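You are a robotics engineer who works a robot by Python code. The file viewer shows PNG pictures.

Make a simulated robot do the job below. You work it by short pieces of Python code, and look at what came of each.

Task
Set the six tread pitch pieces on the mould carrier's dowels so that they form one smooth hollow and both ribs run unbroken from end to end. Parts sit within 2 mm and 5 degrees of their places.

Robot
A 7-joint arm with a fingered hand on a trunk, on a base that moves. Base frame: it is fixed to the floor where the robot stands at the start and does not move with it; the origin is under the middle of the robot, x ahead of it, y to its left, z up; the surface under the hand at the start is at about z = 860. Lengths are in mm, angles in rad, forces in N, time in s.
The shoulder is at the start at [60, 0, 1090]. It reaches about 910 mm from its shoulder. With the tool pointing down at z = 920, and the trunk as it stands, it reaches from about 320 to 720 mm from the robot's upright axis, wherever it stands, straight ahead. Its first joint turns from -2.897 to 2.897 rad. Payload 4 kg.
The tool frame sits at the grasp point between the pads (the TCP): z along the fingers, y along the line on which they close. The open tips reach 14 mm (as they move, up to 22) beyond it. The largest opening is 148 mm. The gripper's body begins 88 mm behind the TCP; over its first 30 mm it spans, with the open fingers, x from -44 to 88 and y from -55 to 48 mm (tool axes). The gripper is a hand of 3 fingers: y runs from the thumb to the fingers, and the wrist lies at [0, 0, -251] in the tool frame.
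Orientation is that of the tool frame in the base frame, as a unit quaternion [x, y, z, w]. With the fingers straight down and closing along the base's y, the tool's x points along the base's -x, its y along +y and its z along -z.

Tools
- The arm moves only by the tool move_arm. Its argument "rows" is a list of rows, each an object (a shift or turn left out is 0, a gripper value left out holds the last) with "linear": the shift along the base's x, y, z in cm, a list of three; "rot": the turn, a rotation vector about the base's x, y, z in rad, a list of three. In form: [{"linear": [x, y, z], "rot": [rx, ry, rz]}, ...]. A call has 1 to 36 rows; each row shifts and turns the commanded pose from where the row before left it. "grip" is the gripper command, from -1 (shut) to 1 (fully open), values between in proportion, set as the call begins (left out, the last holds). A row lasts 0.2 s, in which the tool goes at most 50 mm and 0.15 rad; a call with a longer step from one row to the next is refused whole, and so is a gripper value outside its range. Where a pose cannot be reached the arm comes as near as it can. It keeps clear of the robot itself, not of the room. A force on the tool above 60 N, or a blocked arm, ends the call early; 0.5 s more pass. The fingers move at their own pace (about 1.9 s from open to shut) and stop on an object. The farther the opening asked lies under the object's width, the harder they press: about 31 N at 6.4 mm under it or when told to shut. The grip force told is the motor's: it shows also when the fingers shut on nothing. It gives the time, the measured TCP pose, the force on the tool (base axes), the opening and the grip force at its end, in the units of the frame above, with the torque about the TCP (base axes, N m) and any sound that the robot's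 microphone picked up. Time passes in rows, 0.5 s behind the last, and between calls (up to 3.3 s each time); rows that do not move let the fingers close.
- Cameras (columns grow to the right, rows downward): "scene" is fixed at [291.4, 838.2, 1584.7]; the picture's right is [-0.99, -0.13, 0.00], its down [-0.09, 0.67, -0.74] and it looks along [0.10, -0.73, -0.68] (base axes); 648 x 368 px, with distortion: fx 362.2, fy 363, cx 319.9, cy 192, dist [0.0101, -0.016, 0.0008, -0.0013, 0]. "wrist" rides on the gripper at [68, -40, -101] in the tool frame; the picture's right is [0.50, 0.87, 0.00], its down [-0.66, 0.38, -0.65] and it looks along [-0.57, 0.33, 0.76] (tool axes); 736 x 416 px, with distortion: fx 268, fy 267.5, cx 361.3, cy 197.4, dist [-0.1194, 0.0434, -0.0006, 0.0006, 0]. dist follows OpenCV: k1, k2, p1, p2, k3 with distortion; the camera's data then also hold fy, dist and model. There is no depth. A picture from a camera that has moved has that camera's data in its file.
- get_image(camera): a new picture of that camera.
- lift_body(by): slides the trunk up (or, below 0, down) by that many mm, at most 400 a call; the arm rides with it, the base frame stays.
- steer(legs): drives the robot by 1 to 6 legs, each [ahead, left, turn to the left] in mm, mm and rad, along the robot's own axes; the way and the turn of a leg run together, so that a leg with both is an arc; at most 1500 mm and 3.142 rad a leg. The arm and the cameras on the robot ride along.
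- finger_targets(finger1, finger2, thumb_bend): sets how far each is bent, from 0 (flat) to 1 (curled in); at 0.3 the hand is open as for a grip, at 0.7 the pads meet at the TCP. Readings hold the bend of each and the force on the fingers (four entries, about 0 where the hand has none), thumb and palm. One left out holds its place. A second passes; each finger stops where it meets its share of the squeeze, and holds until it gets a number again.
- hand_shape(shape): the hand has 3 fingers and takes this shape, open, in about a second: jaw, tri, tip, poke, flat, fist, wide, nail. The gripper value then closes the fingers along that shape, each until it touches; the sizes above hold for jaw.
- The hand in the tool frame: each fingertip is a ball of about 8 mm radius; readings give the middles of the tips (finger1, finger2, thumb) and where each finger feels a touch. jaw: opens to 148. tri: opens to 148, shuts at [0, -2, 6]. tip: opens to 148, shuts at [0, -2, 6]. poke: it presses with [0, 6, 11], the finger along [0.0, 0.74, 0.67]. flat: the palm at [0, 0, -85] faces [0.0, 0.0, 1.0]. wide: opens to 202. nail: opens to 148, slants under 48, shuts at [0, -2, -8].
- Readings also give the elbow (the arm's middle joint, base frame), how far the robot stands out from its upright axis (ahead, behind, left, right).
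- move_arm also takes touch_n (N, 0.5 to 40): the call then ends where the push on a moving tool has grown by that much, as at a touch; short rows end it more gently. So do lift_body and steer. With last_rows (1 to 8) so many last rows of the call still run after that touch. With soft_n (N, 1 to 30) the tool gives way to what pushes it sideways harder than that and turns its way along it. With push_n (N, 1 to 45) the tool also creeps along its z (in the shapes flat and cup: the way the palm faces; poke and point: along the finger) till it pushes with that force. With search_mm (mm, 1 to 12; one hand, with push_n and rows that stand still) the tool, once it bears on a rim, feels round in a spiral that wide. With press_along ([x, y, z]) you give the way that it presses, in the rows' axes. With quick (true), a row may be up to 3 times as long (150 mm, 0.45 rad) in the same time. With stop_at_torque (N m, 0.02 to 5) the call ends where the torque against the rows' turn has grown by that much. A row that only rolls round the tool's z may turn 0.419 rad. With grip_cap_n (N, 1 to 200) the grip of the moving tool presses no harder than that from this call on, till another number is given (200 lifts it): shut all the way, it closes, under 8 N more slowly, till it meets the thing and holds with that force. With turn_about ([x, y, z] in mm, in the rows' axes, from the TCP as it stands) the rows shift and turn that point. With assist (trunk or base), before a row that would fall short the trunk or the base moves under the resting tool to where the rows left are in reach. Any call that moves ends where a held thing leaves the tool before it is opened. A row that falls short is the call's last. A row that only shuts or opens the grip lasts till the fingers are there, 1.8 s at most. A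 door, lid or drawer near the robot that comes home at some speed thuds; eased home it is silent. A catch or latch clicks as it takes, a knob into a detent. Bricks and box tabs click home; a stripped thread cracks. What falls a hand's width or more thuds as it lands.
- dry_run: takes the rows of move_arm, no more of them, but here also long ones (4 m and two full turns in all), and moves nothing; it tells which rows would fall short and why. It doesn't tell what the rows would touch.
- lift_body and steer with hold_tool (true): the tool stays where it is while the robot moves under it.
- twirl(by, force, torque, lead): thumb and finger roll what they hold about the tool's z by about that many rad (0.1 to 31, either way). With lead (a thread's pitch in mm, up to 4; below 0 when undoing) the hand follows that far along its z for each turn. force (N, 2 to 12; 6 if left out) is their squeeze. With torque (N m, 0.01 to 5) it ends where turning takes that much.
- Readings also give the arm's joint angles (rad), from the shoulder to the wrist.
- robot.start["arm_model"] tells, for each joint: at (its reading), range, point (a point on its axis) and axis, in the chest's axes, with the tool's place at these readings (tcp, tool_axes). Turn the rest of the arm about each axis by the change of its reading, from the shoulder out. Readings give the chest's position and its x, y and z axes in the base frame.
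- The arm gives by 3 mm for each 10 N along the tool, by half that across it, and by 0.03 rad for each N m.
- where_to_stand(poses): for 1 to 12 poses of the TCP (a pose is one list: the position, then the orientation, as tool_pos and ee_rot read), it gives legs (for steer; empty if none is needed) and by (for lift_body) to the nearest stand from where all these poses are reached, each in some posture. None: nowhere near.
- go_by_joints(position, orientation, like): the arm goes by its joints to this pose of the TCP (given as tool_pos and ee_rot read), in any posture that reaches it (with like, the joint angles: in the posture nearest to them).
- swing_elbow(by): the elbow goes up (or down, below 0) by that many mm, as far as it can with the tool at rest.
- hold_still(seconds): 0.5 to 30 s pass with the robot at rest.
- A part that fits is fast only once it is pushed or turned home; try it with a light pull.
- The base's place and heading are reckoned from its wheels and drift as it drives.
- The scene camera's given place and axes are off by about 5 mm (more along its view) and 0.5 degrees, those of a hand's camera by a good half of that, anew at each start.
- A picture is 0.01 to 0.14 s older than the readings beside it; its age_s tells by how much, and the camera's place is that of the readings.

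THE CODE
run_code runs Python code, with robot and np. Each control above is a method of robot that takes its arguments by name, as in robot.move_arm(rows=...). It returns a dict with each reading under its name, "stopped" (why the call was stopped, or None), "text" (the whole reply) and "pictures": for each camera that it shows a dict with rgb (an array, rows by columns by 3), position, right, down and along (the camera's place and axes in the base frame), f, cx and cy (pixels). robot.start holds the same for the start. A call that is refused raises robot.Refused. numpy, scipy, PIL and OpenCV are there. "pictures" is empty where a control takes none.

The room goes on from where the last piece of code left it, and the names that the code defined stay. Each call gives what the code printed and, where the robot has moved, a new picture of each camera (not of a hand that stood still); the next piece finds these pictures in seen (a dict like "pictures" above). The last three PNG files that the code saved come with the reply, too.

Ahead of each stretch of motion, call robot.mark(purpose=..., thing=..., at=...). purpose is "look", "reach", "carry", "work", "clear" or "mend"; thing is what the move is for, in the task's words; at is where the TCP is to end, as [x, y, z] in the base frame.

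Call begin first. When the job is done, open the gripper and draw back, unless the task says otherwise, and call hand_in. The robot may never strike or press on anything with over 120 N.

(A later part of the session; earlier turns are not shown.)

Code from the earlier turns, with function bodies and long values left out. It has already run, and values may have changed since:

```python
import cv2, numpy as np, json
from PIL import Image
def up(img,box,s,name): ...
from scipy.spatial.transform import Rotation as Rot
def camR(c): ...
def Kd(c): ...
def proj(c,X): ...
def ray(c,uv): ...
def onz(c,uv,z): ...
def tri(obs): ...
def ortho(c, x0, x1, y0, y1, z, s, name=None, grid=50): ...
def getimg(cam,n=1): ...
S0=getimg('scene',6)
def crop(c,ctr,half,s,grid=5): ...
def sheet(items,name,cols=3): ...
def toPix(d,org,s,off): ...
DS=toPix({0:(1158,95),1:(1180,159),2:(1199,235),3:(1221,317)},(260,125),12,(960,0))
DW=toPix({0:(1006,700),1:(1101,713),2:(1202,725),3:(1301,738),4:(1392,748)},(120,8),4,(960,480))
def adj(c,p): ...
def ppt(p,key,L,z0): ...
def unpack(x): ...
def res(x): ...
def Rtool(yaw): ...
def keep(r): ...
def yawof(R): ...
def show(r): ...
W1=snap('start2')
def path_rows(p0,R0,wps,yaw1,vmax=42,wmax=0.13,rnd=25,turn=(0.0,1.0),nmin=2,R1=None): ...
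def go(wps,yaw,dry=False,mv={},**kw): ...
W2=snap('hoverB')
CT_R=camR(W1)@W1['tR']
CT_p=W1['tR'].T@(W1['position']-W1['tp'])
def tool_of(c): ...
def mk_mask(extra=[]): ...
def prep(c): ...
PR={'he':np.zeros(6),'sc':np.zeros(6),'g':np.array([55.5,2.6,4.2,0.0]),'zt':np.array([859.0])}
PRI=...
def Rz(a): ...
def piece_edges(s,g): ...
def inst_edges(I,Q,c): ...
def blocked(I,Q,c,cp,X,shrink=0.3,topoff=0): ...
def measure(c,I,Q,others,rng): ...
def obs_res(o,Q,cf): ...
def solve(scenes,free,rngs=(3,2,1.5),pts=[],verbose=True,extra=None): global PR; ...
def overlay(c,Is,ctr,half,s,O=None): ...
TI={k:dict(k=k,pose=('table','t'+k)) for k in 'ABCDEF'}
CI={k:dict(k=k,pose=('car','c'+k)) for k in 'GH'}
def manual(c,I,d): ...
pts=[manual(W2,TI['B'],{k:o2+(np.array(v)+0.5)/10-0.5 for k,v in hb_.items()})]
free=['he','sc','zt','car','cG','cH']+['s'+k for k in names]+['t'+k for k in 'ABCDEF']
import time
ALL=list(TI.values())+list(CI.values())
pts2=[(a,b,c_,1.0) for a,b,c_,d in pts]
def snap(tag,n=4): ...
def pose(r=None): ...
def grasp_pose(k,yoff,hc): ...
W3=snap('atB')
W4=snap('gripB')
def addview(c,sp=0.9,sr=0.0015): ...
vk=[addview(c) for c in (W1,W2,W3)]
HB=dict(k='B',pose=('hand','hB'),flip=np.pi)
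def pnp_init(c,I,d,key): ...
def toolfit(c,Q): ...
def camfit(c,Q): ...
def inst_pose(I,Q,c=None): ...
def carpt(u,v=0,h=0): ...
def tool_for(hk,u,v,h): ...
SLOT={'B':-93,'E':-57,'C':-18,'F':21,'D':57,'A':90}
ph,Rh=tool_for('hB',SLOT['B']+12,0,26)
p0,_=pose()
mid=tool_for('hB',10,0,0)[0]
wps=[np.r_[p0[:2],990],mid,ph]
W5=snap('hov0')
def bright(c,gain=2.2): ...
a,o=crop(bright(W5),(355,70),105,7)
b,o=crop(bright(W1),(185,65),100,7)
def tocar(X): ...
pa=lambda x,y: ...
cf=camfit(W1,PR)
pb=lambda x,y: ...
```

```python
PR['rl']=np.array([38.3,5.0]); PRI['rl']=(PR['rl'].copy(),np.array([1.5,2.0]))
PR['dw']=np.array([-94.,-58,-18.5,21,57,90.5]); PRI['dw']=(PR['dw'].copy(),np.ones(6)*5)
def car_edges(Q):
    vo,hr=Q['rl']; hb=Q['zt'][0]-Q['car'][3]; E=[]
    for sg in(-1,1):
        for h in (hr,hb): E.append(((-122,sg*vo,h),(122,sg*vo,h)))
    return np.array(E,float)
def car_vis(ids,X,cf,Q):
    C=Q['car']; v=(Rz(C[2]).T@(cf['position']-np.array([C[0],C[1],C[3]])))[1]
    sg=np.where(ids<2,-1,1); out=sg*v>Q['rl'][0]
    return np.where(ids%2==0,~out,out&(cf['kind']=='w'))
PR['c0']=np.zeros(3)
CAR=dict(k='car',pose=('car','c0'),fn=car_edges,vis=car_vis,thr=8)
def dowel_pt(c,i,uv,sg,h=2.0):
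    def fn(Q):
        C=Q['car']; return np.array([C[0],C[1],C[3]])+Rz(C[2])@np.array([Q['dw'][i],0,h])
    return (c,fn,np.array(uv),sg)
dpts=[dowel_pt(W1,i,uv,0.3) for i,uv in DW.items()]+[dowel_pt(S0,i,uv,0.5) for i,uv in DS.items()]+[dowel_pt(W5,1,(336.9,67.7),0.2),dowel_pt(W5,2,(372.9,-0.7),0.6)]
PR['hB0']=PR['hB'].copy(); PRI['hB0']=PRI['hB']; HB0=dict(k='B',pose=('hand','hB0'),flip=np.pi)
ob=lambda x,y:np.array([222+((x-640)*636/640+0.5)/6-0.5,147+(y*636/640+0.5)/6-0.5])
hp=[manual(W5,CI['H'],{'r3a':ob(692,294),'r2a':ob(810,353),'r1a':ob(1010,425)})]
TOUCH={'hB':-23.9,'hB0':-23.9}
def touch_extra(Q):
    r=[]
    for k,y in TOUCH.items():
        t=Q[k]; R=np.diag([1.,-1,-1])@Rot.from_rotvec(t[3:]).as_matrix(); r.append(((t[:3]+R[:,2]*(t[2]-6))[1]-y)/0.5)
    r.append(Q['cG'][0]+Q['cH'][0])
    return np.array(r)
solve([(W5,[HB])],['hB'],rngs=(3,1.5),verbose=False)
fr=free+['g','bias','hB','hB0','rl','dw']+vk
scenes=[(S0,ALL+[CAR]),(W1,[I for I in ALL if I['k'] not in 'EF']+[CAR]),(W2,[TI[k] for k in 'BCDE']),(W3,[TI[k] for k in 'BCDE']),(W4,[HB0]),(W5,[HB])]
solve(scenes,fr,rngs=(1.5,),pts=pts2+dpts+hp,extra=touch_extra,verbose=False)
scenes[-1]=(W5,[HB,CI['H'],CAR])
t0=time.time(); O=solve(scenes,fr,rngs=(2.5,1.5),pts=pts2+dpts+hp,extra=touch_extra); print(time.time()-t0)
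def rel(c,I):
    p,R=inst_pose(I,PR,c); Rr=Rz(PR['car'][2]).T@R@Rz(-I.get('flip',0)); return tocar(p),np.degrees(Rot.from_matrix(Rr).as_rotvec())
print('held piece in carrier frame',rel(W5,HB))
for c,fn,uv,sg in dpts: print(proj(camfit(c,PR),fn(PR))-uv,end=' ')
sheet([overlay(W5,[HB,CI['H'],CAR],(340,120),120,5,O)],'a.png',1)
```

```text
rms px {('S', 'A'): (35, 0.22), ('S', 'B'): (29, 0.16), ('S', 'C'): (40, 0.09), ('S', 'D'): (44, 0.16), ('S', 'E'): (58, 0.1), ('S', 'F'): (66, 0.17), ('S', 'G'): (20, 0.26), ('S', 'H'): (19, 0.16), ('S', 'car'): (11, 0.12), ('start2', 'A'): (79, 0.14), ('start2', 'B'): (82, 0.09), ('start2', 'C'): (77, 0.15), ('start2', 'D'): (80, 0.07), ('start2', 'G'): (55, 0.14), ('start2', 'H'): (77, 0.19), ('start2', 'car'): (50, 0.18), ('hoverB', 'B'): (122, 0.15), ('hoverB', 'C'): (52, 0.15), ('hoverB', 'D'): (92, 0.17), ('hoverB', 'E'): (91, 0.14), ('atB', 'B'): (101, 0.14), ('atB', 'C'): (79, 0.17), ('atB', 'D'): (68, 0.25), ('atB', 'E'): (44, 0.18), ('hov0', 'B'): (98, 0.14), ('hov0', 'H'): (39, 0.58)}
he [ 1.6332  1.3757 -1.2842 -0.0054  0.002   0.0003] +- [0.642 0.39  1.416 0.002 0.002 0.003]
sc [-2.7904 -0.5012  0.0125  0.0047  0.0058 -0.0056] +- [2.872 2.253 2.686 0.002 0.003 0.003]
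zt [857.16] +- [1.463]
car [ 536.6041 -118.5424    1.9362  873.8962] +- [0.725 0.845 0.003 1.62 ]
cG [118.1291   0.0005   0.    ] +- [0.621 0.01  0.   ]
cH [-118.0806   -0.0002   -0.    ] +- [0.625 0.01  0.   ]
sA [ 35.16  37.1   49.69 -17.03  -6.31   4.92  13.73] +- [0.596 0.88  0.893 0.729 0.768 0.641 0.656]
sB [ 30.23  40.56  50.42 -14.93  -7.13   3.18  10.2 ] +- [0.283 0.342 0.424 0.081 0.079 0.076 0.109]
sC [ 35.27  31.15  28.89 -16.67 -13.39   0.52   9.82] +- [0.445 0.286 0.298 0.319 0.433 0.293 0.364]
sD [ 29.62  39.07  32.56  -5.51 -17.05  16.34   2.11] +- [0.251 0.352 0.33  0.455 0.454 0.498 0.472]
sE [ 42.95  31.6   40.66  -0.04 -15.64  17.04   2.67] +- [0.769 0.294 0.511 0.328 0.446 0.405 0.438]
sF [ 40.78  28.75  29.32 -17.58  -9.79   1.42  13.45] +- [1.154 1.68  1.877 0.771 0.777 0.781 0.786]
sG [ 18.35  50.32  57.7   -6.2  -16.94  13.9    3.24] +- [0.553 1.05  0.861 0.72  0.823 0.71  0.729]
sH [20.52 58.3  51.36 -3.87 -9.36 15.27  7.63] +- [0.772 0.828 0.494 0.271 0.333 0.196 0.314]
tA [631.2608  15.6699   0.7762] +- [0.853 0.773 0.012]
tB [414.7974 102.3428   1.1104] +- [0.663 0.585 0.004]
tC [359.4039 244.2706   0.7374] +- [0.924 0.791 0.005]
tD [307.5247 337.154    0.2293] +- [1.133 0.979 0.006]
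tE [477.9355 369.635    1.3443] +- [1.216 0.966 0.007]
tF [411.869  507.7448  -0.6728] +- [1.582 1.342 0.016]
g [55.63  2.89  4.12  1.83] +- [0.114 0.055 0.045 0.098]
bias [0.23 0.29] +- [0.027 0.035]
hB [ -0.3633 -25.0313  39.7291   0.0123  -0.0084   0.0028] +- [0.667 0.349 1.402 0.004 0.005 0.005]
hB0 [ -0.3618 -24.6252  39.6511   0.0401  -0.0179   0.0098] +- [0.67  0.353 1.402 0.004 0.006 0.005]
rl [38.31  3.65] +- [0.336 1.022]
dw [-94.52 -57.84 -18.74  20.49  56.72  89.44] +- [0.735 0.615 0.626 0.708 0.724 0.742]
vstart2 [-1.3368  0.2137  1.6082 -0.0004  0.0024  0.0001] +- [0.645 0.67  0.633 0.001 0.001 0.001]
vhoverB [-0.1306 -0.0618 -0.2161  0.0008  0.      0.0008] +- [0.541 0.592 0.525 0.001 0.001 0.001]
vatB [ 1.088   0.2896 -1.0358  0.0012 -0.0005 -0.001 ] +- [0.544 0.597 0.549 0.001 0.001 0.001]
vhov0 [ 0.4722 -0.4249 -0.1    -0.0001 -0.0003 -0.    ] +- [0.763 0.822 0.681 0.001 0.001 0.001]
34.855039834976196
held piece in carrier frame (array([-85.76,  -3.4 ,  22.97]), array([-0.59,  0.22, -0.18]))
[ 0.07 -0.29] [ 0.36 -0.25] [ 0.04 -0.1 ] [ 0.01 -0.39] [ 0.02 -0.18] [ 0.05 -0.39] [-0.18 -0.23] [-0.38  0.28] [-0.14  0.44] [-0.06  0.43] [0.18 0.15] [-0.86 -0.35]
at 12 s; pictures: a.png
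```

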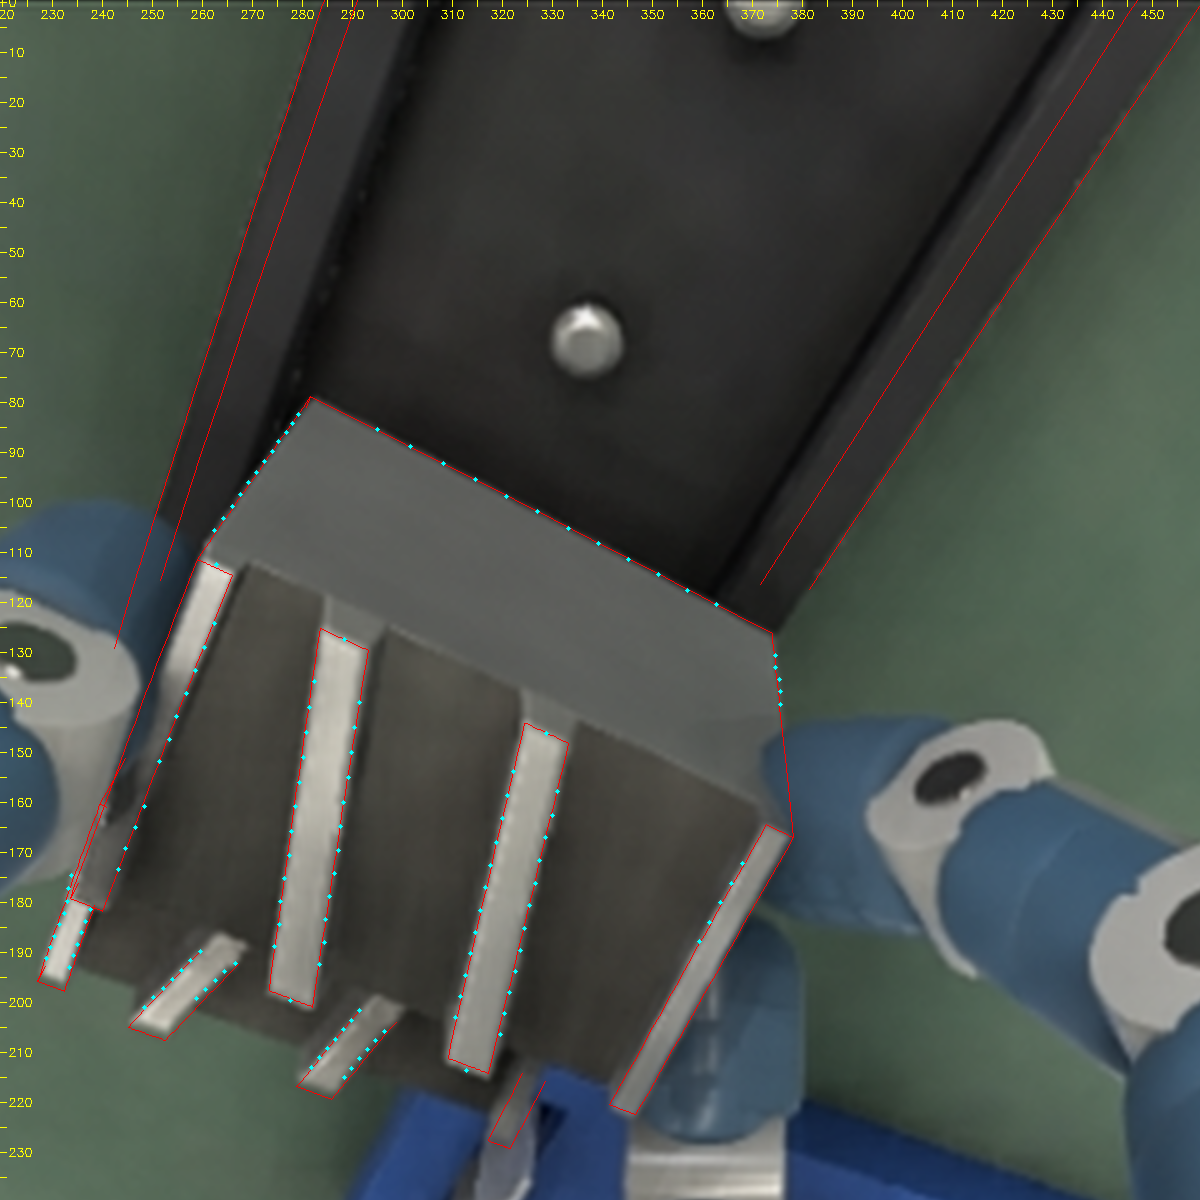

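```python
def car_edges(Q):
    vo,hr=Q['rl']; hb=Q['zt'][0]-Q['car'][3]; E=[]
    us=np.linspace(-122,122,9)
    for a,b in zip(us[:-1],us[1:]):
        for sg in(-1,1):
            for h in (hr,hb): E.append(((a,sg*vo,h),(b,sg*vo,h)))
    return np.array(E,float)
def car_vis(ids,X,cf,Q):
    C=Q['car']; v=(Rz(C[2]).T@(cf['position']-np.array([C[0],C[1],C[3]])))[1]
    sg=np.where(ids%4<2,-1,1); out=sg*v>Q['rl'][0]
    return np.where(ids%2==0,~out,out&(cf['kind']=='w'))
CAR.update(fn=car_edges,vis=car_vis)
t0=time.time(); O=solve(scenes,fr,rngs=(2.5,1.5),pts=pts2+dpts+hp,extra=touch_extra); print(time.time()-t0)
print('held piece in carrier frame',rel(W5,HB))
for c,fn,uv,sg in dpts: print(proj(camfit(c,PR),fn(PR))-uv,end=' ')
sheet([overlay(W5,[HB,CI['H'],CAR],(340,120),120,5,O)],'a.png',1)
Image.fromarray(overlay(W1,ALL+[CAR],(170,70),115,6,O)[350:1000]).save('b.png')
```

```text
rms px {('S', 'A'): (35, 0.23), ('S', 'B'): (29, 0.17), ('S', 'C'): (40, 0.09), ('S', 'D'): (44, 0.16), ('S', 'E'): (58, 0.1), ('S', 'F'): (66, 0.17), ('S', 'G'): (20, 0.27), ('S', 'H'): (19, 0.17), ('S', 'car'): (8, 0.08), ('start2', 'A'): (79, 0.14), ('start2', 'B'): (82, 0.09), ('start2', 'C'): (77, 0.15), ('start2', 'D'): (80, 0.07), ('start2', 'G'): (55, 0.14), ('start2', 'H'): (77, 0.21), ('start2', 'car'): (60, 0.14), ('hoverB', 'B'): (122, 0.15), ('hoverB', 'C'): (52, 0.15), ('hoverB', 'D'): (92, 0.17), ('hoverB', 'E'): (91, 0.14), ('atB', 'B'): (101, 0.15), ('atB', 'C'): (79, 0.18), ('atB', 'D'): (68, 0.25), ('atB', 'E'): (44, 0.18), ('hov0', 'B'): (98, 0.15), ('hov0', 'H'): (39, 0.66), ('hov0', 'car'): (54, 0.09)}
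he [ 1.6392  1.3905 -1.3623 -0.0054  0.0023  0.0005] +- [0.639 0.388 1.413 0.002 0.002 0.003]
sc [-2.9568 -0.4998  0.0199  0.0047  0.0056 -0.0056] +- [2.876 2.227 2.686 0.002 0.003 0.003]
zt [857.08] +- [1.458]
car [ 536.6167 -118.6798    1.9362  873.8515] +- [0.717 0.838 0.003 1.596]
cG [118.222    0.0005   0.    ] +- [0.615 0.01  0.   ]
cH [-118.1845   -0.0001   -0.    ] +- [0.618 0.01  0.   ]
sA [ 35.18  37.1   49.69 -17.03  -6.31   4.92  13.74] +- [0.596 0.875 0.887 0.729 0.768 0.641 0.656]
sB [ 30.24  40.61  50.45 -14.94  -7.13   3.18  10.2 ] +- [0.283 0.337 0.42  0.081 0.079 0.075 0.109]
sC [ 35.27  31.18  28.91 -16.67 -13.4    0.52   9.82] +- [0.445 0.284 0.297 0.319 0.433 0.293 0.364]
sD [ 29.63  39.1   32.58  -5.51 -17.06  16.35   2.11] +- [0.251 0.35  0.328 0.455 0.454 0.498 0.472]
sE [ 42.95  31.6   40.65  -0.04 -15.64  17.04   2.68] +- [0.768 0.294 0.512 0.328 0.447 0.405 0.439]
sF [ 40.79  28.76  29.32 -17.59  -9.79   1.42  13.45] +- [1.154 1.68  1.878 0.772 0.778 0.781 0.786]
sG [ 18.35  50.31  57.7   -6.2  -16.94  13.9    3.23] +- [0.551 1.041 0.856 0.72  0.823 0.709 0.728]
sH [20.76 58.2  51.31 -3.97 -9.33 15.25  7.63] +- [0.765 0.808 0.495 0.266 0.361 0.194 0.318]
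tA [631.2682  15.6061   0.776 ] +- [0.851 0.772 0.012]
tB [414.7745 102.3203   1.1102] +- [0.661 0.58  0.004]
tC [359.3882 244.2715   0.7373] +- [0.921 0.788 0.005]
tD [307.5122 337.1734   0.2292] +- [1.128 0.977 0.006]
tE [477.9556 369.6236   1.3441] +- [1.214 0.965 0.007]
tF [411.8663 507.751   -0.6728] +- [1.578 1.341 0.016]
g [55.64  2.89  4.12  1.83] +- [0.113 0.055 0.045 0.098]
bias [0.23 0.29] +- [0.027 0.035]
hB [ -0.3551 -25.0323  39.7254   0.0124  -0.0084   0.0027] +- [0.665 0.349 1.402 0.004 0.005 0.005]
hB0 [ -0.349  -24.6285  39.6665   0.0404  -0.019    0.0104] +- [0.669 0.353 1.402 0.004 0.006 0.005]
rl [38.48  2.73] +- [0.238 0.795]
dw [-94.48 -57.73 -18.59  20.56  56.79  89.52] +- [0.736 0.612 0.621 0.707 0.721 0.738]
vstart2 [-1.2946  0.2229  1.5661 -0.0005  0.0024  0.0002] +- [0.64  0.669 0.631 0.001 0.001 0.001]
vhoverB [-0.1422 -0.0663 -0.2844  0.0008  0.      0.0009] +- [0.54  0.592 0.517 0.001 0.001 0.001]
vatB [ 1.0693  0.2721 -1.1149  0.0013 -0.0005 -0.0009] +- [0.543 0.596 0.537 0.001 0.001 0.001]
vhov0 [ 0.4657 -0.4123  0.0969 -0.     -0.0004 -0.0002] +- [0.76  0.821 0.625 0.001 0.001 0.001]
33.625956535339355
held piece in carrier frame (array([-85.6 ,  -3.44,  23.22]), array([-0.59,  0.22, -0.2 ]))
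[ 0.06 -0.26] [ 0.39 -0.22] [ 0.1  -0.08] [ 0.01 -0.37] [ 0.02 -0.17] [ 0.05 -0.38] [-0.17 -0.24] [-0.36  0.27] [-0.12  0.44] [-0.04  0.42] [0.07 0.1 ] [-1.04 -0.37]
at 12 s; pictures: a.png, b.png
```

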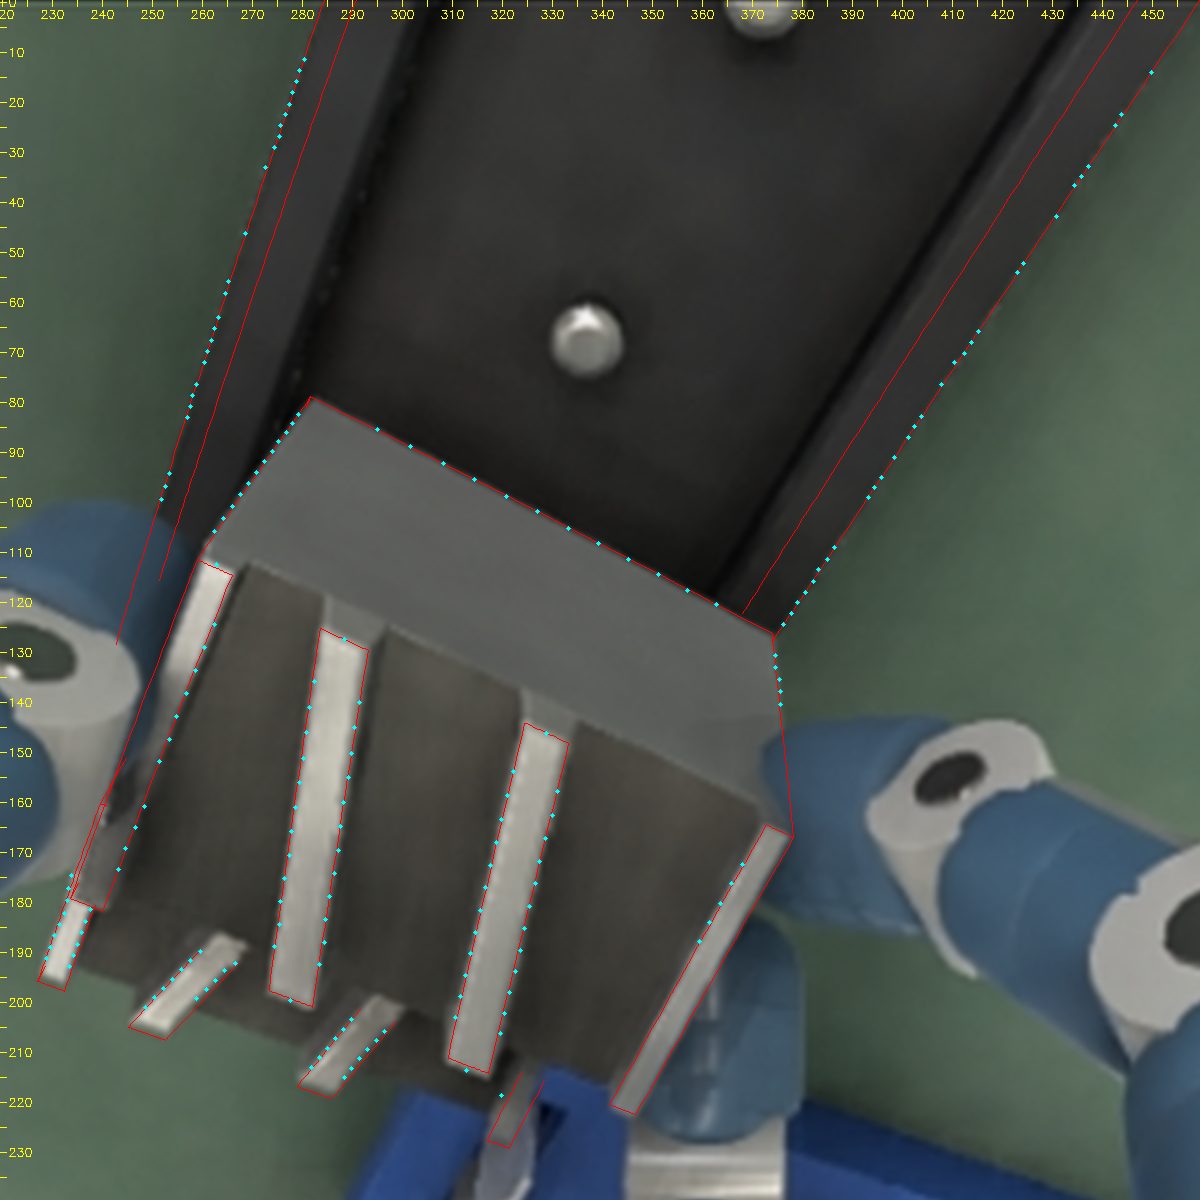

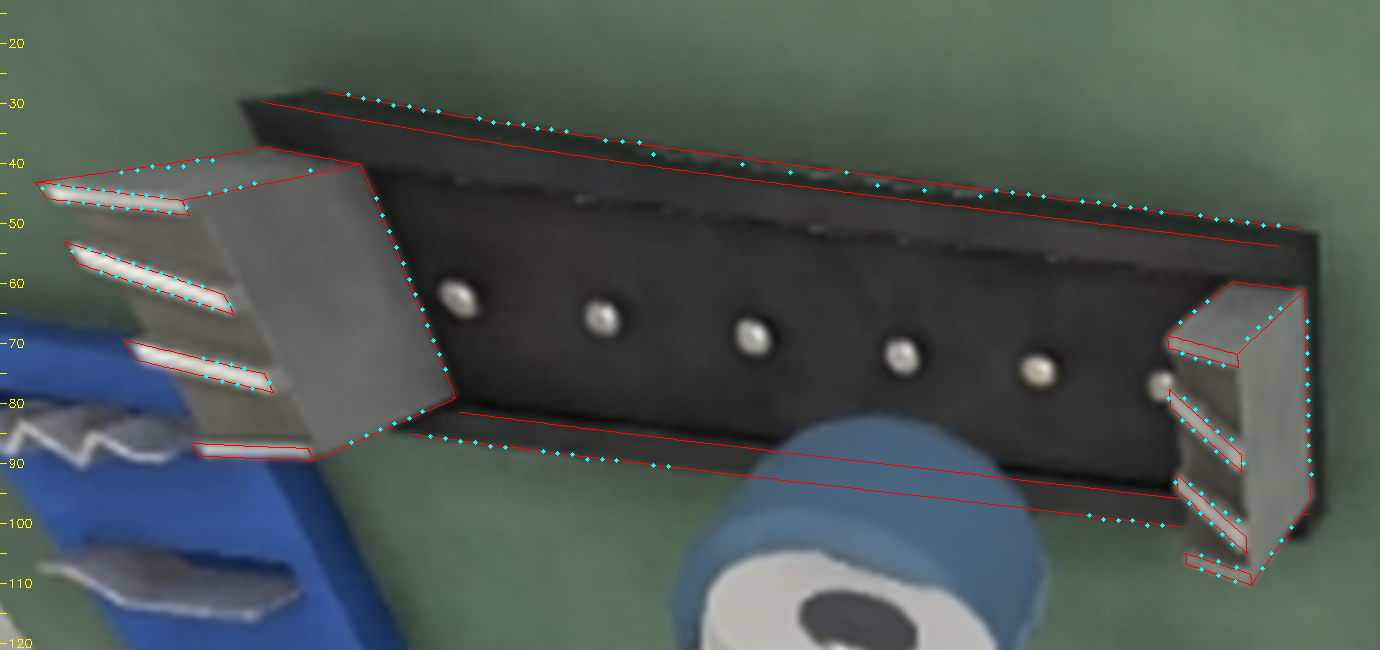

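```python
PR['dh']=np.array([2.5]); PRI['dh']=(np.array([2.5]),np.array([1.2]))
def dowel_pt(c,i,uv,sg):
    def fn(Q):
        C=Q['car']; return np.array([C[0],C[1],C[3]])+Rz(C[2])@np.array([Q['dw'][i],0,Q['dh'][0]])
    return (c,fn,np.array(uv),sg)
def centroid(c,uv,r=5):
    x,y=int(round(uv[0])),int(round(uv[1])); g=c['rgb'][y-r:y+r+1,x-r:x+r+1].astype(float).mean(-1)
    bg=np.median(np.r_[g[0],g[-1],g[:,0],g[:,-1]]); w=np.clip((g-bg-8)/45,0,1)
    yy,xx=np.mgrid[y-r:y+r+1,x-r:x+r+1]; return np.array([(w*xx).sum(),(w*yy).sum()])/w.sum()
DW2={i:(centroid(W1,uv) if i<5 else uv) for i,uv in DW.items()}; print({i:DW2[i]-DW[i] for i in DW}, centroid(W5,(337,68),11))
dpts=[dowel_pt(W1,i,uv,0.25 if i<5 else 0.5) for i,uv in DW2.items()]+[dowel_pt(S0,i,uv,0.6) for i,uv in DS.items()]+[dowel_pt(W5,1,(336.9,67.7),0.2)]
ORDER='BECFDA'
def geo_extra(Q):
    d=Q['dw']; wd=np.array([Q['s'+k][0] for k in ORDER]); gap=Q['gap'][0]
    r=list((np.diff(d)-(wd[1:]+wd[:-1])/2-gap)/0.1)
    r+=[(d[0]-wd[0]/2-gap-(Q['cH'][0]+Q['sH'][0]/2))/0.15,((Q['cG'][0]-Q['sG'][0]/2)-d[5]-wd[5]/2-gap)/0.15,(Q['sG'][0]-Q['sH'][0])/0.3]
    r+=[(wd[0]-wd[4])/0.15,(wd[1]-wd[3])/0.15,(wd[2]-wd[5])/0.15]
    return np.r_[r,touch_extra(Q)]
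PR['gap']=np.array([0.5]); PRI['gap']=(np.array([0.5]),np.array([0.5]))
fr2=fr+['dh','gap']
t0=time.time(); O=solve(scenes,fr2,rngs=(2,1.5),pts=[(a,b,c_,2.0) for a,b,c_,d in pts]+dpts,extra=geo_extra); print(time.time()-t0)
print('held piece in carrier frame',rel(W5,HB))
for c,fn,uv,sg in dpts: print(proj(camfit(c,PR),fn(PR))-uv,end=' ')
sheet([overlay(W5,[HB,CI['H'],CAR],(270,200),50,7,O),overlay(W1,ALL+[CAR],(100,62),50,7,O),overlay(S0,ALL+[CAR],(275,125),25,14,O),overlay(S0,ALL+[CAR],(287,162),25,14,O)],'a.png',2)
```

```text
{0: array([-0.21,  0.05]), 1: array([-0.03,  0.06]), 2: array([-0.15,  0.22]), 3: array([0.01, 0.14]), 4: array([-0.02,  0.04]), 5: array([0., 0.])} [336.84  67.31]
rms px {('S', 'A'): (36, 0.24), ('S', 'B'): (25, 0.12), ('S', 'C'): (39, 0.09), ('S', 'D'): (42, 0.12), ('S', 'E'): (56, 0.09), ('S', 'F'): (68, 0.17), ('S', 'G'): (20, 0.17), ('S', 'H'): (19, 0.12), ('S', 'car'): (8, 0.1), ('start2', 'A'): (79, 0.13), ('start2', 'B'): (82, 0.09), ('start2', 'C'): (78, 0.17), ('start2', 'D'): (79, 0.06), ('start2', 'G'): (55, 0.12), ('start2', 'H'): (72, 0.13), ('start2', 'car'): (58, 0.12), ('hoverB', 'B'): (122, 0.15), ('hoverB', 'C'): (52, 0.16), ('hoverB', 'D'): (91, 0.17), ('hoverB', 'E'): (89, 0.14), ('atB', 'B'): (101, 0.15), ('atB', 'C'): (78, 0.18), ('atB', 'D'): (69, 0.24), ('atB', 'E'): (44, 0.16), ('hov0', 'B'): (98, 0.14), ('hov0', 'H'): (40, 0.42), ('hov0', 'car'): (48, 0.12)}
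he [ 1.8251  1.2294 -1.2275 -0.0066  0.0014  0.0011] +- [0.639 0.392 1.416 0.002 0.002 0.003]
sc [-2.7853 -1.2514  0.8921  0.0057  0.0058 -0.0057] +- [2.941 2.268 2.816 0.002 0.003 0.003]
zt [856.94] +- [1.46]
car [ 536.702  -118.9052    1.9359  872.0025] +- [0.722 0.828 0.003 1.634]
cG [117.937  -0.      0.   ] +- [0.595 0.01  0.   ]
cH [-118.0054   -0.0003    0.    ] +- [0.596 0.01  0.   ]
sA [ 35.24  37.02  49.31 -16.99  -6.35   4.98  13.66] +- [0.367 0.968 1.018 0.789 0.837 0.682 0.7  ]
sB [ 29.82  40.45  50.74 -14.93  -7.18   3.19  10.08] +- [0.209 0.347 0.379 0.082 0.078 0.076 0.099]
sC [ 35.23  31.33  29.12 -16.79 -13.36   0.45   9.77] +- [0.361 0.284 0.292 0.325 0.448 0.299 0.367]
sD [ 29.77  39.48  32.89  -5.56 -17.17  16.28   2.04] +- [0.203 0.341 0.319 0.462 0.46  0.506 0.477]
sE [ 42.39  31.67  40.86  -0.1  -15.66  17.     2.65] +- [0.518 0.294 0.539 0.337 0.47  0.425 0.47 ]
sF [ 42.37  29.15  28.36 -17.49  -9.64   1.54  13.58] +- [0.524 1.982 2.059 0.835 0.841 0.834 0.853]
sG [ 18.77  51.23  59.22  -6.02 -16.83  14.16   3.42] +- [0.479 1.082 0.988 0.866 0.972 0.851 0.859]
sH [18.83 59.43 51.72 -4.21 -9.66 15.05  7.36] +- [0.509 0.708 0.543 0.299 0.417 0.243 0.385]
tA [631.4138  15.3634   0.7754] +- [0.869 0.783 0.014]
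tB [414.8119 102.1908   1.1104] +- [0.663 0.575 0.004]
tC [359.6015 244.3273   0.7354] +- [0.921 0.793 0.006]
tD [307.7841 337.1411   0.2285] +- [1.132 0.989 0.006]
tE [478.2015 369.6088   1.3458] +- [1.223 0.982 0.007]
tF [412.4735 506.8855  -0.6813] +- [1.581 1.314 0.019]
g [55.67  2.91  4.1   1.9 ] +- [0.114 0.056 0.045 0.098]
bias [0.23 0.29] +- [0.027 0.035]
hB [ -0.0809 -25.0564  39.7675   0.0111  -0.0085   0.0021] +- [0.657 0.349 1.404 0.004 0.005 0.005]
hB0 [ -0.0774 -24.6507  39.7102   0.039   -0.0191   0.01  ] +- [0.661 0.352 1.404 0.004 0.006 0.005]
rl [38.46  4.93] +- [0.251 0.894]
dw [-93.37 -56.94 -17.8   21.34  57.73  90.58] +- [0.58  0.56  0.527 0.531 0.585 0.58 ]
vstart2 [-1.4669 -0.1849  1.4186 -0.      0.002   0.0004] +- [0.641 0.676 0.634 0.001 0.001 0.001]
vhoverB [-0.0111  0.0229 -0.4182  0.0006 -0.      0.0009] +- [0.543 0.593 0.516 0.001 0.001 0.001]
vatB [ 1.1585  0.4117 -1.1963  0.001  -0.0005 -0.0009] +- [0.543 0.597 0.537 0.001 0.001 0.001]
vhov0 [ 0.4121 -0.209   0.4433 -0.0001 -0.0002 -0.0005] +- [0.761 0.822 0.625 0.001 0.001 0.001]
dh [5.11] +- [0.509]
gap [0.33] +- [0.239]
32.738523960113525
held piece in carrier frame (array([-84.87,  -3.46,  25.37]), array([-0.66,  0.21, -0.22]))
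[ 0.12 -0.01] [ 0.15 -0.  ] [ 0.06 -0.02] [-0.1  -0.23] [0.12 0.07] [ 0.27 -0.09] [-0.18 -0.44] [-0.39  0.04] [-0.14  0.22] [-0.07  0.2 ] [0.12 0.11]
at 12 s; pictures: a.png
```

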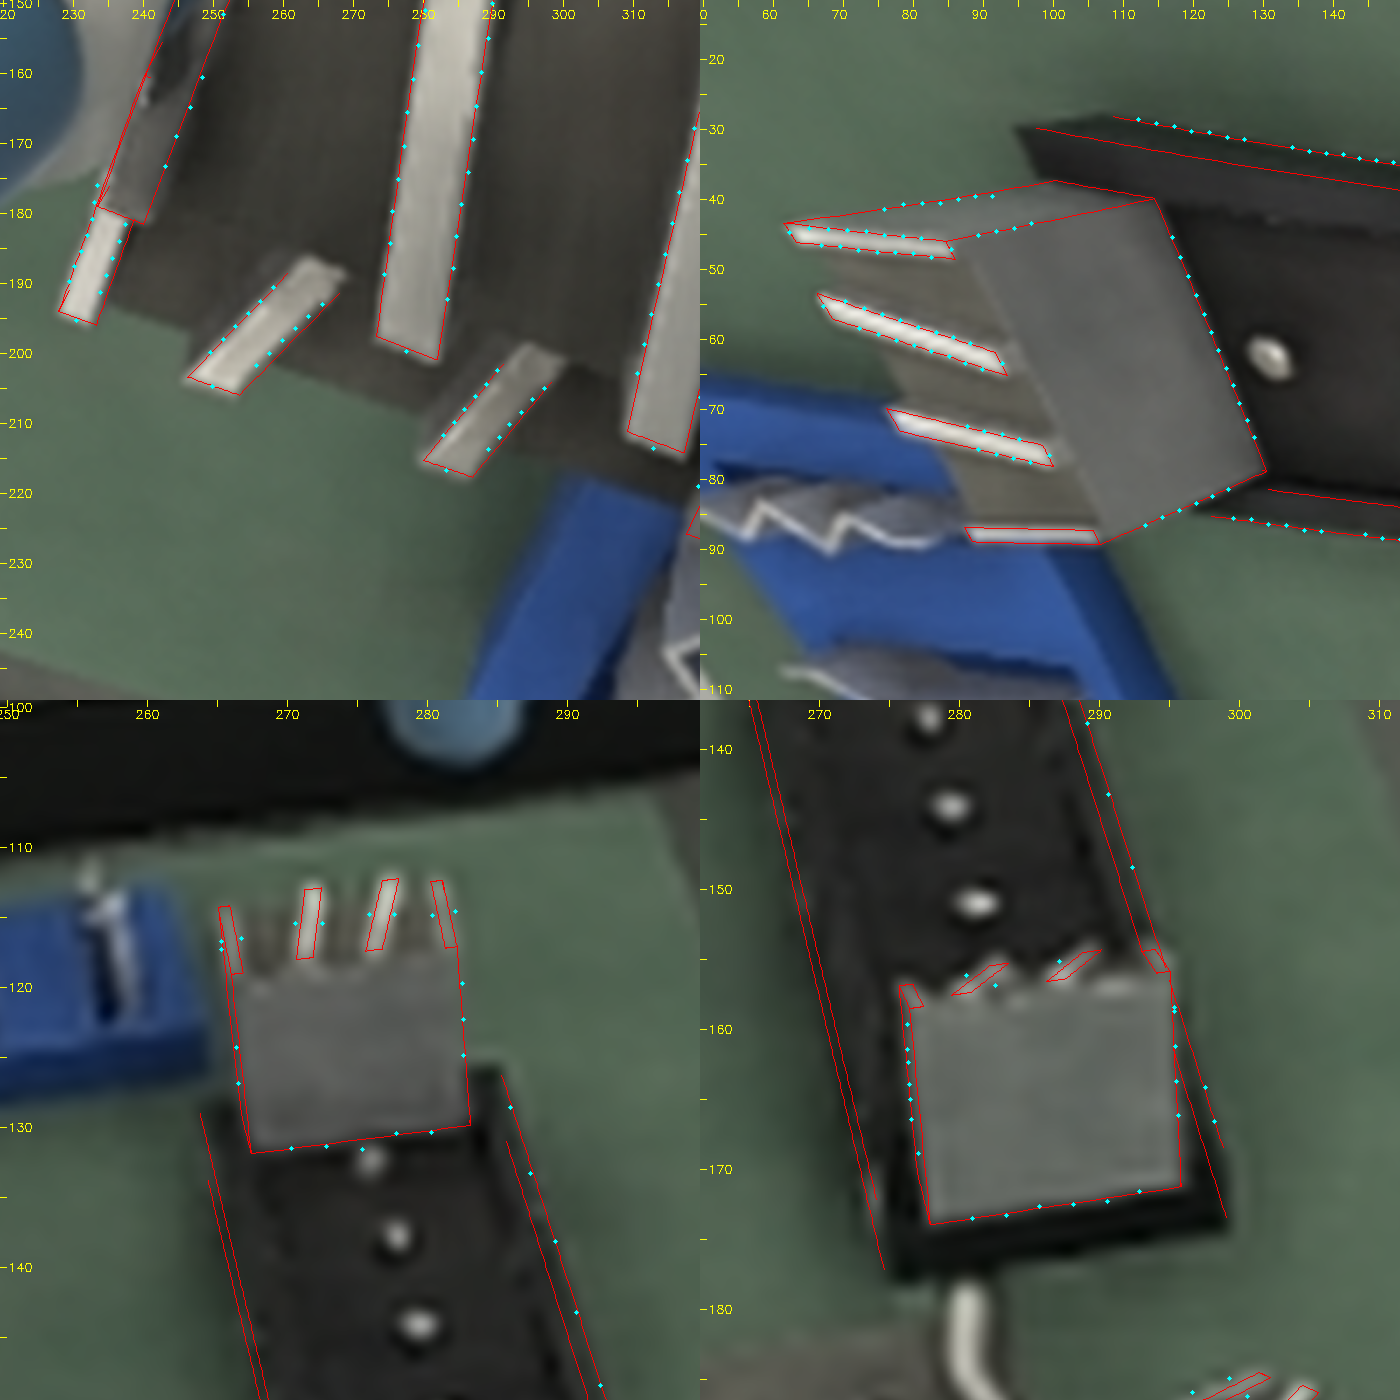

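```python
def delta_rows(c,I,targets,ns,rotfirst=True):
    """rows that bring the held piece's bottom centre through targets (carrier frame), squared up on the first leg"""
    p,R=inst_pose(I,PR,c); tp,tR=toolfit(c,PR)
    dR=Rz(PR['car'][2])@Rz(I.get('flip',0))@R.T; rv=Rot.from_matrix(dR).as_rotvec()
    rows=[]; cur=tp.copy()
    for j,(t,n) in enumerate(zip(targets,ns)):
        goal=carpt(*t)+dR@(tp-p); d=goal-cur; cur=goal
        for i in range(n): rows.append({'linear':[float(a) for a in d/n/10],'rot':[float(a) for a in (rv/n if j==0 else np.zeros(3))]})
    return rows,cur
rows,goal=delta_rows(W5,HB,[(PR['dw'][0]+1.8,0,12.5)],[4])
r=keep(robot.move_arm(rows=rows)); show(r)
W6=snap('low0'); vk.append(addview(W6)); print(goal,W6['tl'][0])
Image.fromarray(overlay(W6,[HB,CI['H'],CAR],(340,120),120,5)).save('a.png')
```

```text
stop None | t 12.7 pos [ 591.4 -193.9  925.2] yaw 110.52 z-axis [  15.4   -5.8 -999.9] F [-0.2, 0.1, -2.3] M [0.02, -0.04, 0.01]
  bend [0.67, 0.67, 0.45] ff [11.1, 11.0, 0.0, 0.0, 22.1, 0.0] tips [[9.6, 8.7, 5.5], [-9.5, 8.7, 6.5], [-0.6, -57.0, 5.6]] gf 22.2
  q [0.049, 0.836, -0.511, 1.309, 0.424, 1.086, -0.967] elbow [330.0, -32.2, 1292.1] chest [1.9, -0.4, 1090.1]
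[ 592.26 -195.31  924.54] [ 592.51 -195.09  925.59]
at 13 s; pictures: scene, wrist, a.png
```

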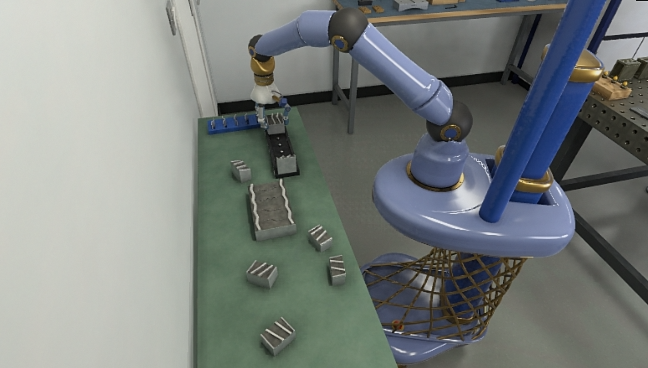

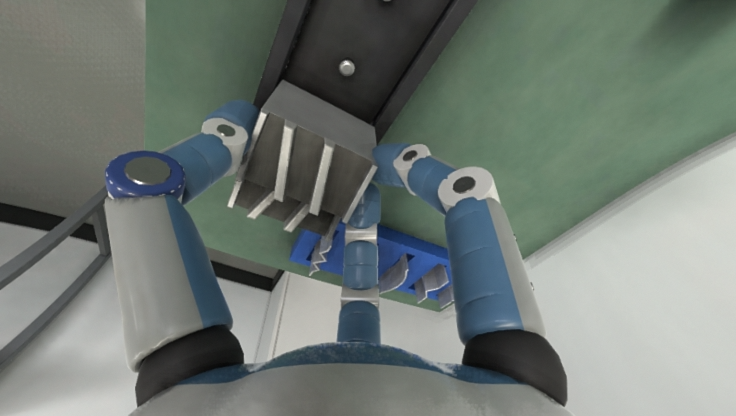

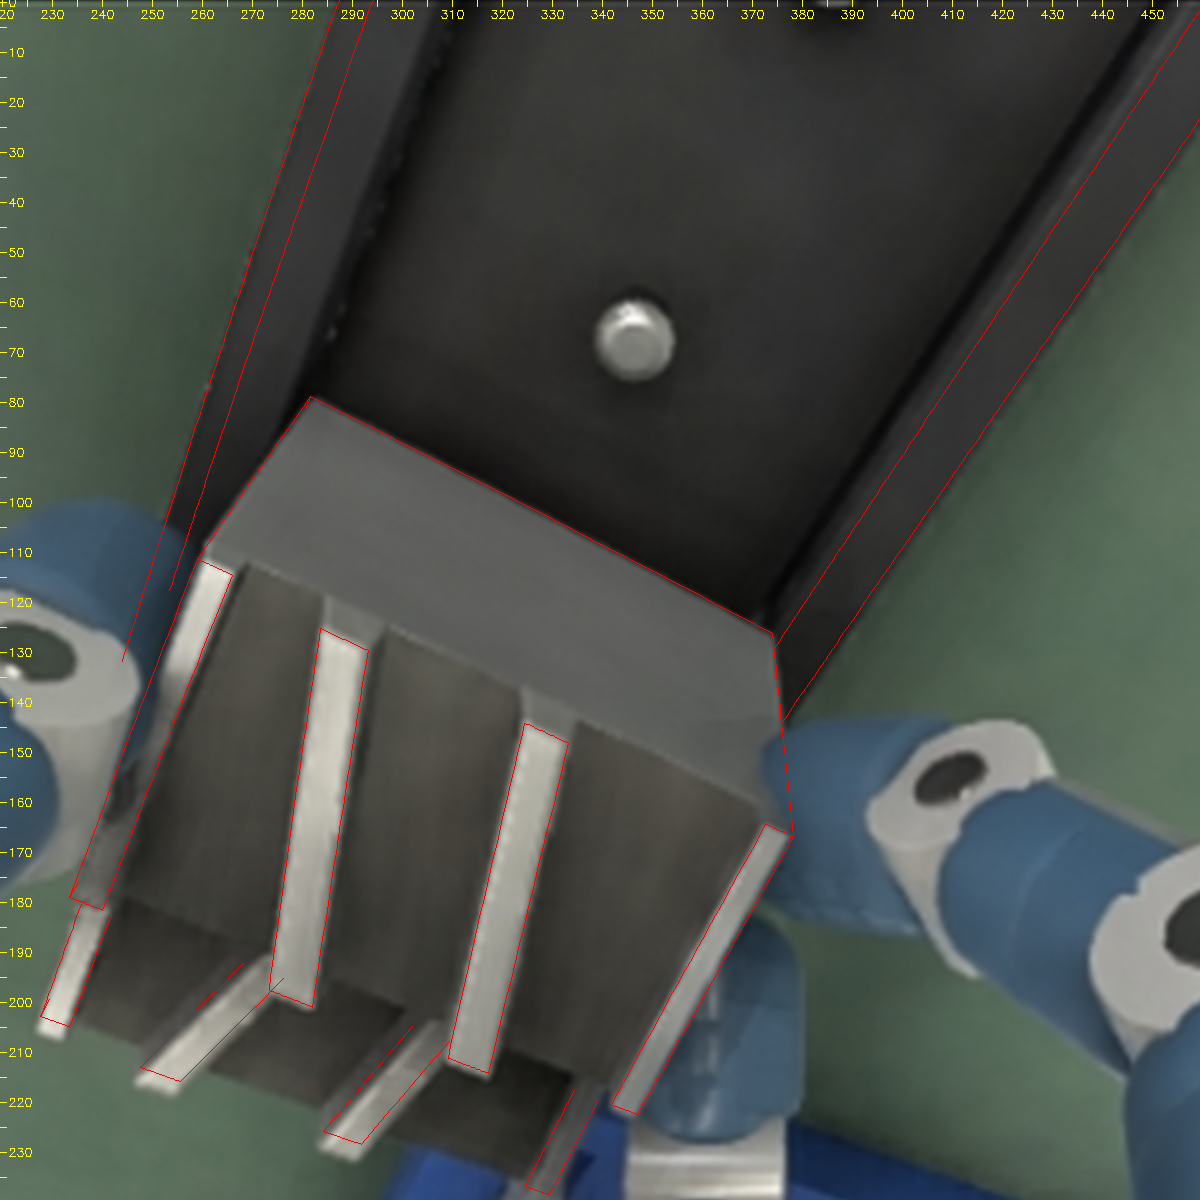

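```python
def dowel_obs(c,i,sg=0.2):
    cf=camfit(c,PR); C=PR['car']; X=carpt(PR['dw'][i],0,PR['dh'][0]); uv=proj(cf,X)
    rad=np.linalg.norm(proj(cf,X+Rz(C[2])@[0,4.,0])-uv); r=int(rad+5)
    if uv[1]<r+3: return []
    for it in range(2): uv=centroid(c,uv,r)
    return [dowel_pt(c,i,uv,sg)]
dpts=dpts[:-1]+dowel_obs(W5,1)+dowel_obs(W6,1); print(dpts[-2][2],dpts[-1][2])
sc6=(W6,[HB,CI['H'],CAR])
solve([sc6],['vlow0'],rngs=(3.5,2),pts=dpts[-1:],verbose=False); print(rel(W6,HB),PR['vlow0'])
scenes.append(sc6); fr2.append('vlow0')
O=solve(scenes,fr2,rngs=(1.5,1.5),pts=[(a,b,c_,2.0) for a,b,c_,d in pts]+dpts,extra=geo_extra)
print('held piece in carrier frame',rel(W5,HB),rel(W6,HB))
for c,fn,uv,sg in dpts: print(proj(camfit(c,PR),fn(PR))-uv,end=' ')
```

```text
[336.85  67.29] [346.61  67.22]
(array([-91.25,  -0.2 ,  11.97]), array([-0.18,  0.13, -0.31])) [-0.27  0.06 -1.5   0.   -0.   -0.  ]
rms px {('S', 'A'): (36, 0.23), ('S', 'B'): (25, 0.11), ('S', 'C'): (39, 0.07), ('S', 'D'): (43, 0.12), ('S', 'E'): (57, 0.09), ('S', 'F'): (67, 0.18), ('S', 'G'): (20, 0.16), ('S', 'H'): (19, 0.13), ('S', 'car'): (8, 0.11), ('start2', 'A'): (79, 0.14), ('start2', 'B'): (82, 0.08), ('start2', 'C'): (78, 0.17), ('start2', 'D'): (78, 0.06), ('start2', 'G'): (55, 0.11), ('start2', 'H'): (73, 0.13), ('start2', 'car'): (57, 0.13), ('hoverB', 'B'): (122, 0.17), ('hoverB', 'C'): (52, 0.16), ('hoverB', 'D'): (91, 0.17), ('hoverB', 'E'): (89, 0.14), ('atB', 'B'): (101, 0.17), ('atB', 'C'): (78, 0.17), ('atB', 'D'): (70, 0.24), ('atB', 'E'): (44, 0.15), ('hov0', 'B'): (98, 0.14), ('hov0', 'H'): (40, 0.4), ('hov0', 'car'): (48, 0.15), ('low0', 'B'): (98, 0.13), ('low0', 'H'): (60, 0.2), ('low0', 'car'): (75, 0.06)}
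he [ 1.9461  1.1885 -1.0846 -0.0068  0.0009  0.001 ] +- [0.589 0.37  1.411 0.001 0.001 0.003]
sc [-3.0557 -1.4059  0.9841  0.0057  0.0056 -0.0055] +- [2.893 2.248 2.803 0.002 0.003 0.002]
zt [857.07] +- [1.451]
car [ 536.7348 -118.9235    1.9364  872.2729] +- [0.595 0.73  0.003 1.578]
cG [117.9717  -0.       0.    ] +- [0.572 0.01  0.   ]
cH [-118.0444   -0.0007    0.    ] +- [0.571 0.01  0.   ]
sA [ 35.14  37.09  49.36 -16.96  -6.33   5.02  13.69] +- [0.354 0.966 1.015 0.794 0.841 0.685 0.702]
sB [ 29.84  40.29  50.65 -14.9   -7.15   3.18  10.08] +- [0.207 0.334 0.358 0.076 0.073 0.068 0.094]
sC [ 35.13  31.26  29.1  -16.86 -13.35   0.39   9.7 ] +- [0.348 0.275 0.288 0.319 0.441 0.295 0.362]
sD [ 29.78  39.48  32.88  -5.59 -17.23  16.27   1.99] +- [0.203 0.332 0.313 0.464 0.462 0.505 0.479]
sE [ 42.32  31.65  40.87  -0.13 -15.66  16.97   2.66] +- [0.515 0.291 0.533 0.336 0.467 0.423 0.466]
sF [ 42.29  29.15  28.41 -17.48  -9.61   1.63  13.69] +- [0.522 1.983 2.062 0.832 0.839 0.858 0.867]
sG [ 18.75  51.29  59.29  -6.   -16.79  14.18   3.46] +- [0.456 1.065 0.978 0.87  0.972 0.847 0.858]
sH [ 18.82  59.57  51.57  -4.05 -10.    15.21   7.19] +- [0.466 0.681 0.54  0.173 0.261 0.167 0.257]
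tA [631.496   15.3501   0.7754] +- [0.822 0.706 0.014]
tB [414.8561 102.1268   1.1112] +- [0.645 0.533 0.004]
tC [359.5757 244.2297   0.7356] +- [0.917 0.763 0.006]
tD [307.7634 337.0055   0.2302] +- [1.121 0.961 0.006]
tE [478.1872 369.5578   1.3459] +- [1.213 0.955 0.007]
tF [412.3918 506.7813  -0.6811] +- [1.555 1.296 0.019]
g [55.65  2.88  4.05  1.96] +- [0.111 0.053 0.041 0.093]
bias [0.24 0.3 ] +- [0.027 0.035]
hB [  0.0054 -25.0599  39.7758   0.0106  -0.0091   0.0021] +- [0.61  0.329 1.399 0.003 0.004 0.004]
hB0 [  0.0222 -24.6587  39.6873   0.0387  -0.02     0.0104] +- [0.622 0.348 1.403 0.004 0.006 0.005]
rl [38.38  5.39] +- [0.21  0.771]
dw [-93.34 -56.87 -17.76  21.34  57.76  90.61] +- [0.574 0.552 0.523 0.528 0.574 0.569]
vstart2 [-1.5202 -0.1822  1.6306 -0.0004  0.002   0.0007] +- [0.624 0.662 0.615 0.001 0.001 0.001]
vhoverB [ 0.0339  0.0087 -0.2913  0.0005 -0.0001  0.001 ] +- [0.538 0.593 0.497 0.001 0.001 0.001]
vatB [ 1.2123  0.4238 -1.0804  0.001  -0.0005 -0.0008] +- [0.538 0.596 0.514 0.001 0.001 0.001]
vhov0 [ 0.5686 -0.3174  0.9247 -0.0001 -0.0002 -0.0005] +- [0.58  0.612 0.518 0.001 0.001 0.001]
dh [5.11] +- [0.506]
gap [0.39] +- [0.236]
vlow0 [-0.1922  0.1129 -0.9507  0.0001 -0.0005 -0.0005] +- [0.586 0.615 0.518 0.001 0.001 0.001]
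held piece in carrier frame (array([-84.91,  -3.5 ,  25.57]), array([-0.68,  0.18, -0.25])) (array([-91.12,  -0.22,  12.24]), array([-0.2 ,  0.09, -0.33]))
[ 0.14 -0.04] [ 0.19 -0.03] [ 0.08 -0.05] [-0.1  -0.27] [0.13 0.04] [ 0.29 -0.12] [-0.18 -0.44] [-0.38  0.04] [-0.13  0.21] [-0.06  0.19] [0.23 0.17] [0.03 0.04]
at 13 s; pictures: none, as the robot has not moved
```

```python
rows,goal=delta_rows(W6,HB,[(PR['dw'][0]+0.1,0,10.5),(PR['dw'][0]+0.1,0,-1.5)],[2,6])
r=keep(robot.move_arm(rows=rows,touch_n=7)); show(r); print(r['text'][:200])
W7=snap('set0'); addview(W7)
def relfit(c,I,Is,dows,key):
    pts_=sum([dowel_obs(c,i) for i in dows],[])
    solve([(c,[I])],[key],rngs=(3,1.5),verbose=False)
    O=solve([(c,Is)],['v'+c['tag'],key],rngs=(3.5,2,1.5),pts=pts_,verbose=False)
    print({o['I']['k']:(len(o['ids']),round(float(np.median(np.abs(obs_res(o,PR,camfit(c,PR))*o['sig']))),2)) for o in O},'view corr',PR['v'+c['tag']][:3],'in hand',PR[key][:3],np.degrees(PR[key][3:]))
    print('held piece in carrier frame',rel(c,I)); return O
PR['hB7']=PR['hB'].copy(); PRI['hB7']=PRI['hB']; HB7=dict(k='B',pose=('hand','hB7'),flip=np.pi)
O=relfit(W7,HB7,[HB7,CI['H'],CAR],[1],'hB7')
Image.fromarray(overlay(W7,[HB7,CI['H'],CAR],(340,130),130,4,O)).save('a.png')
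```

```text
stop None | t 14.8 pos [ 591.9 -194.7  913.3] yaw 111.03 z-axis [   8.8   -8.4 -999.9] F [0.2, -1.0, 2.2] M [-0.01, 0.06, 0.0]
  bend [0.67, 0.67, 0.45] ff [11.5, 11.2, 0.0, 0.0, 22.4, 0.1] tips [[10.5, 8.0, 5.9], [-10.0, 7.8, 5.5], [-0.6, -57.0, 5.6]] gf 22.4
  q [0.056, 0.859, -0.503, 1.304, 0.424, 1.075, -0.976] elbow [333.8, -34.4, 1284.1] chest [1.6, -0.2, 1090.2]
clock: 14.8
tool_pos: [591.9, -194.7, 913.3]
ee_rot: [0.566, 0.824, -0.001, 0.006]
force: [0.2, -1.0, 2.2]
moment: [-0.01, 0.06, 0.0]
width: 51.2
grasp_force: 22.4
shape: fingers
bend: [0.67, 0.67, 0.
{'B': (99, 0.12), 'H': (83, 0.18), 'car': (72, 0.08)} view corr [-0.11 -0.07 -1.52] in hand [  0.09 -25.01  39.47] [ 0.43 -0.78  0.01]
held piece in carrier frame (array([-92.99,   0.69,   0.92]), array([ 0.16, -0.26,  0.07]))
at 15 s; pictures: scene, wrist, a.png
```

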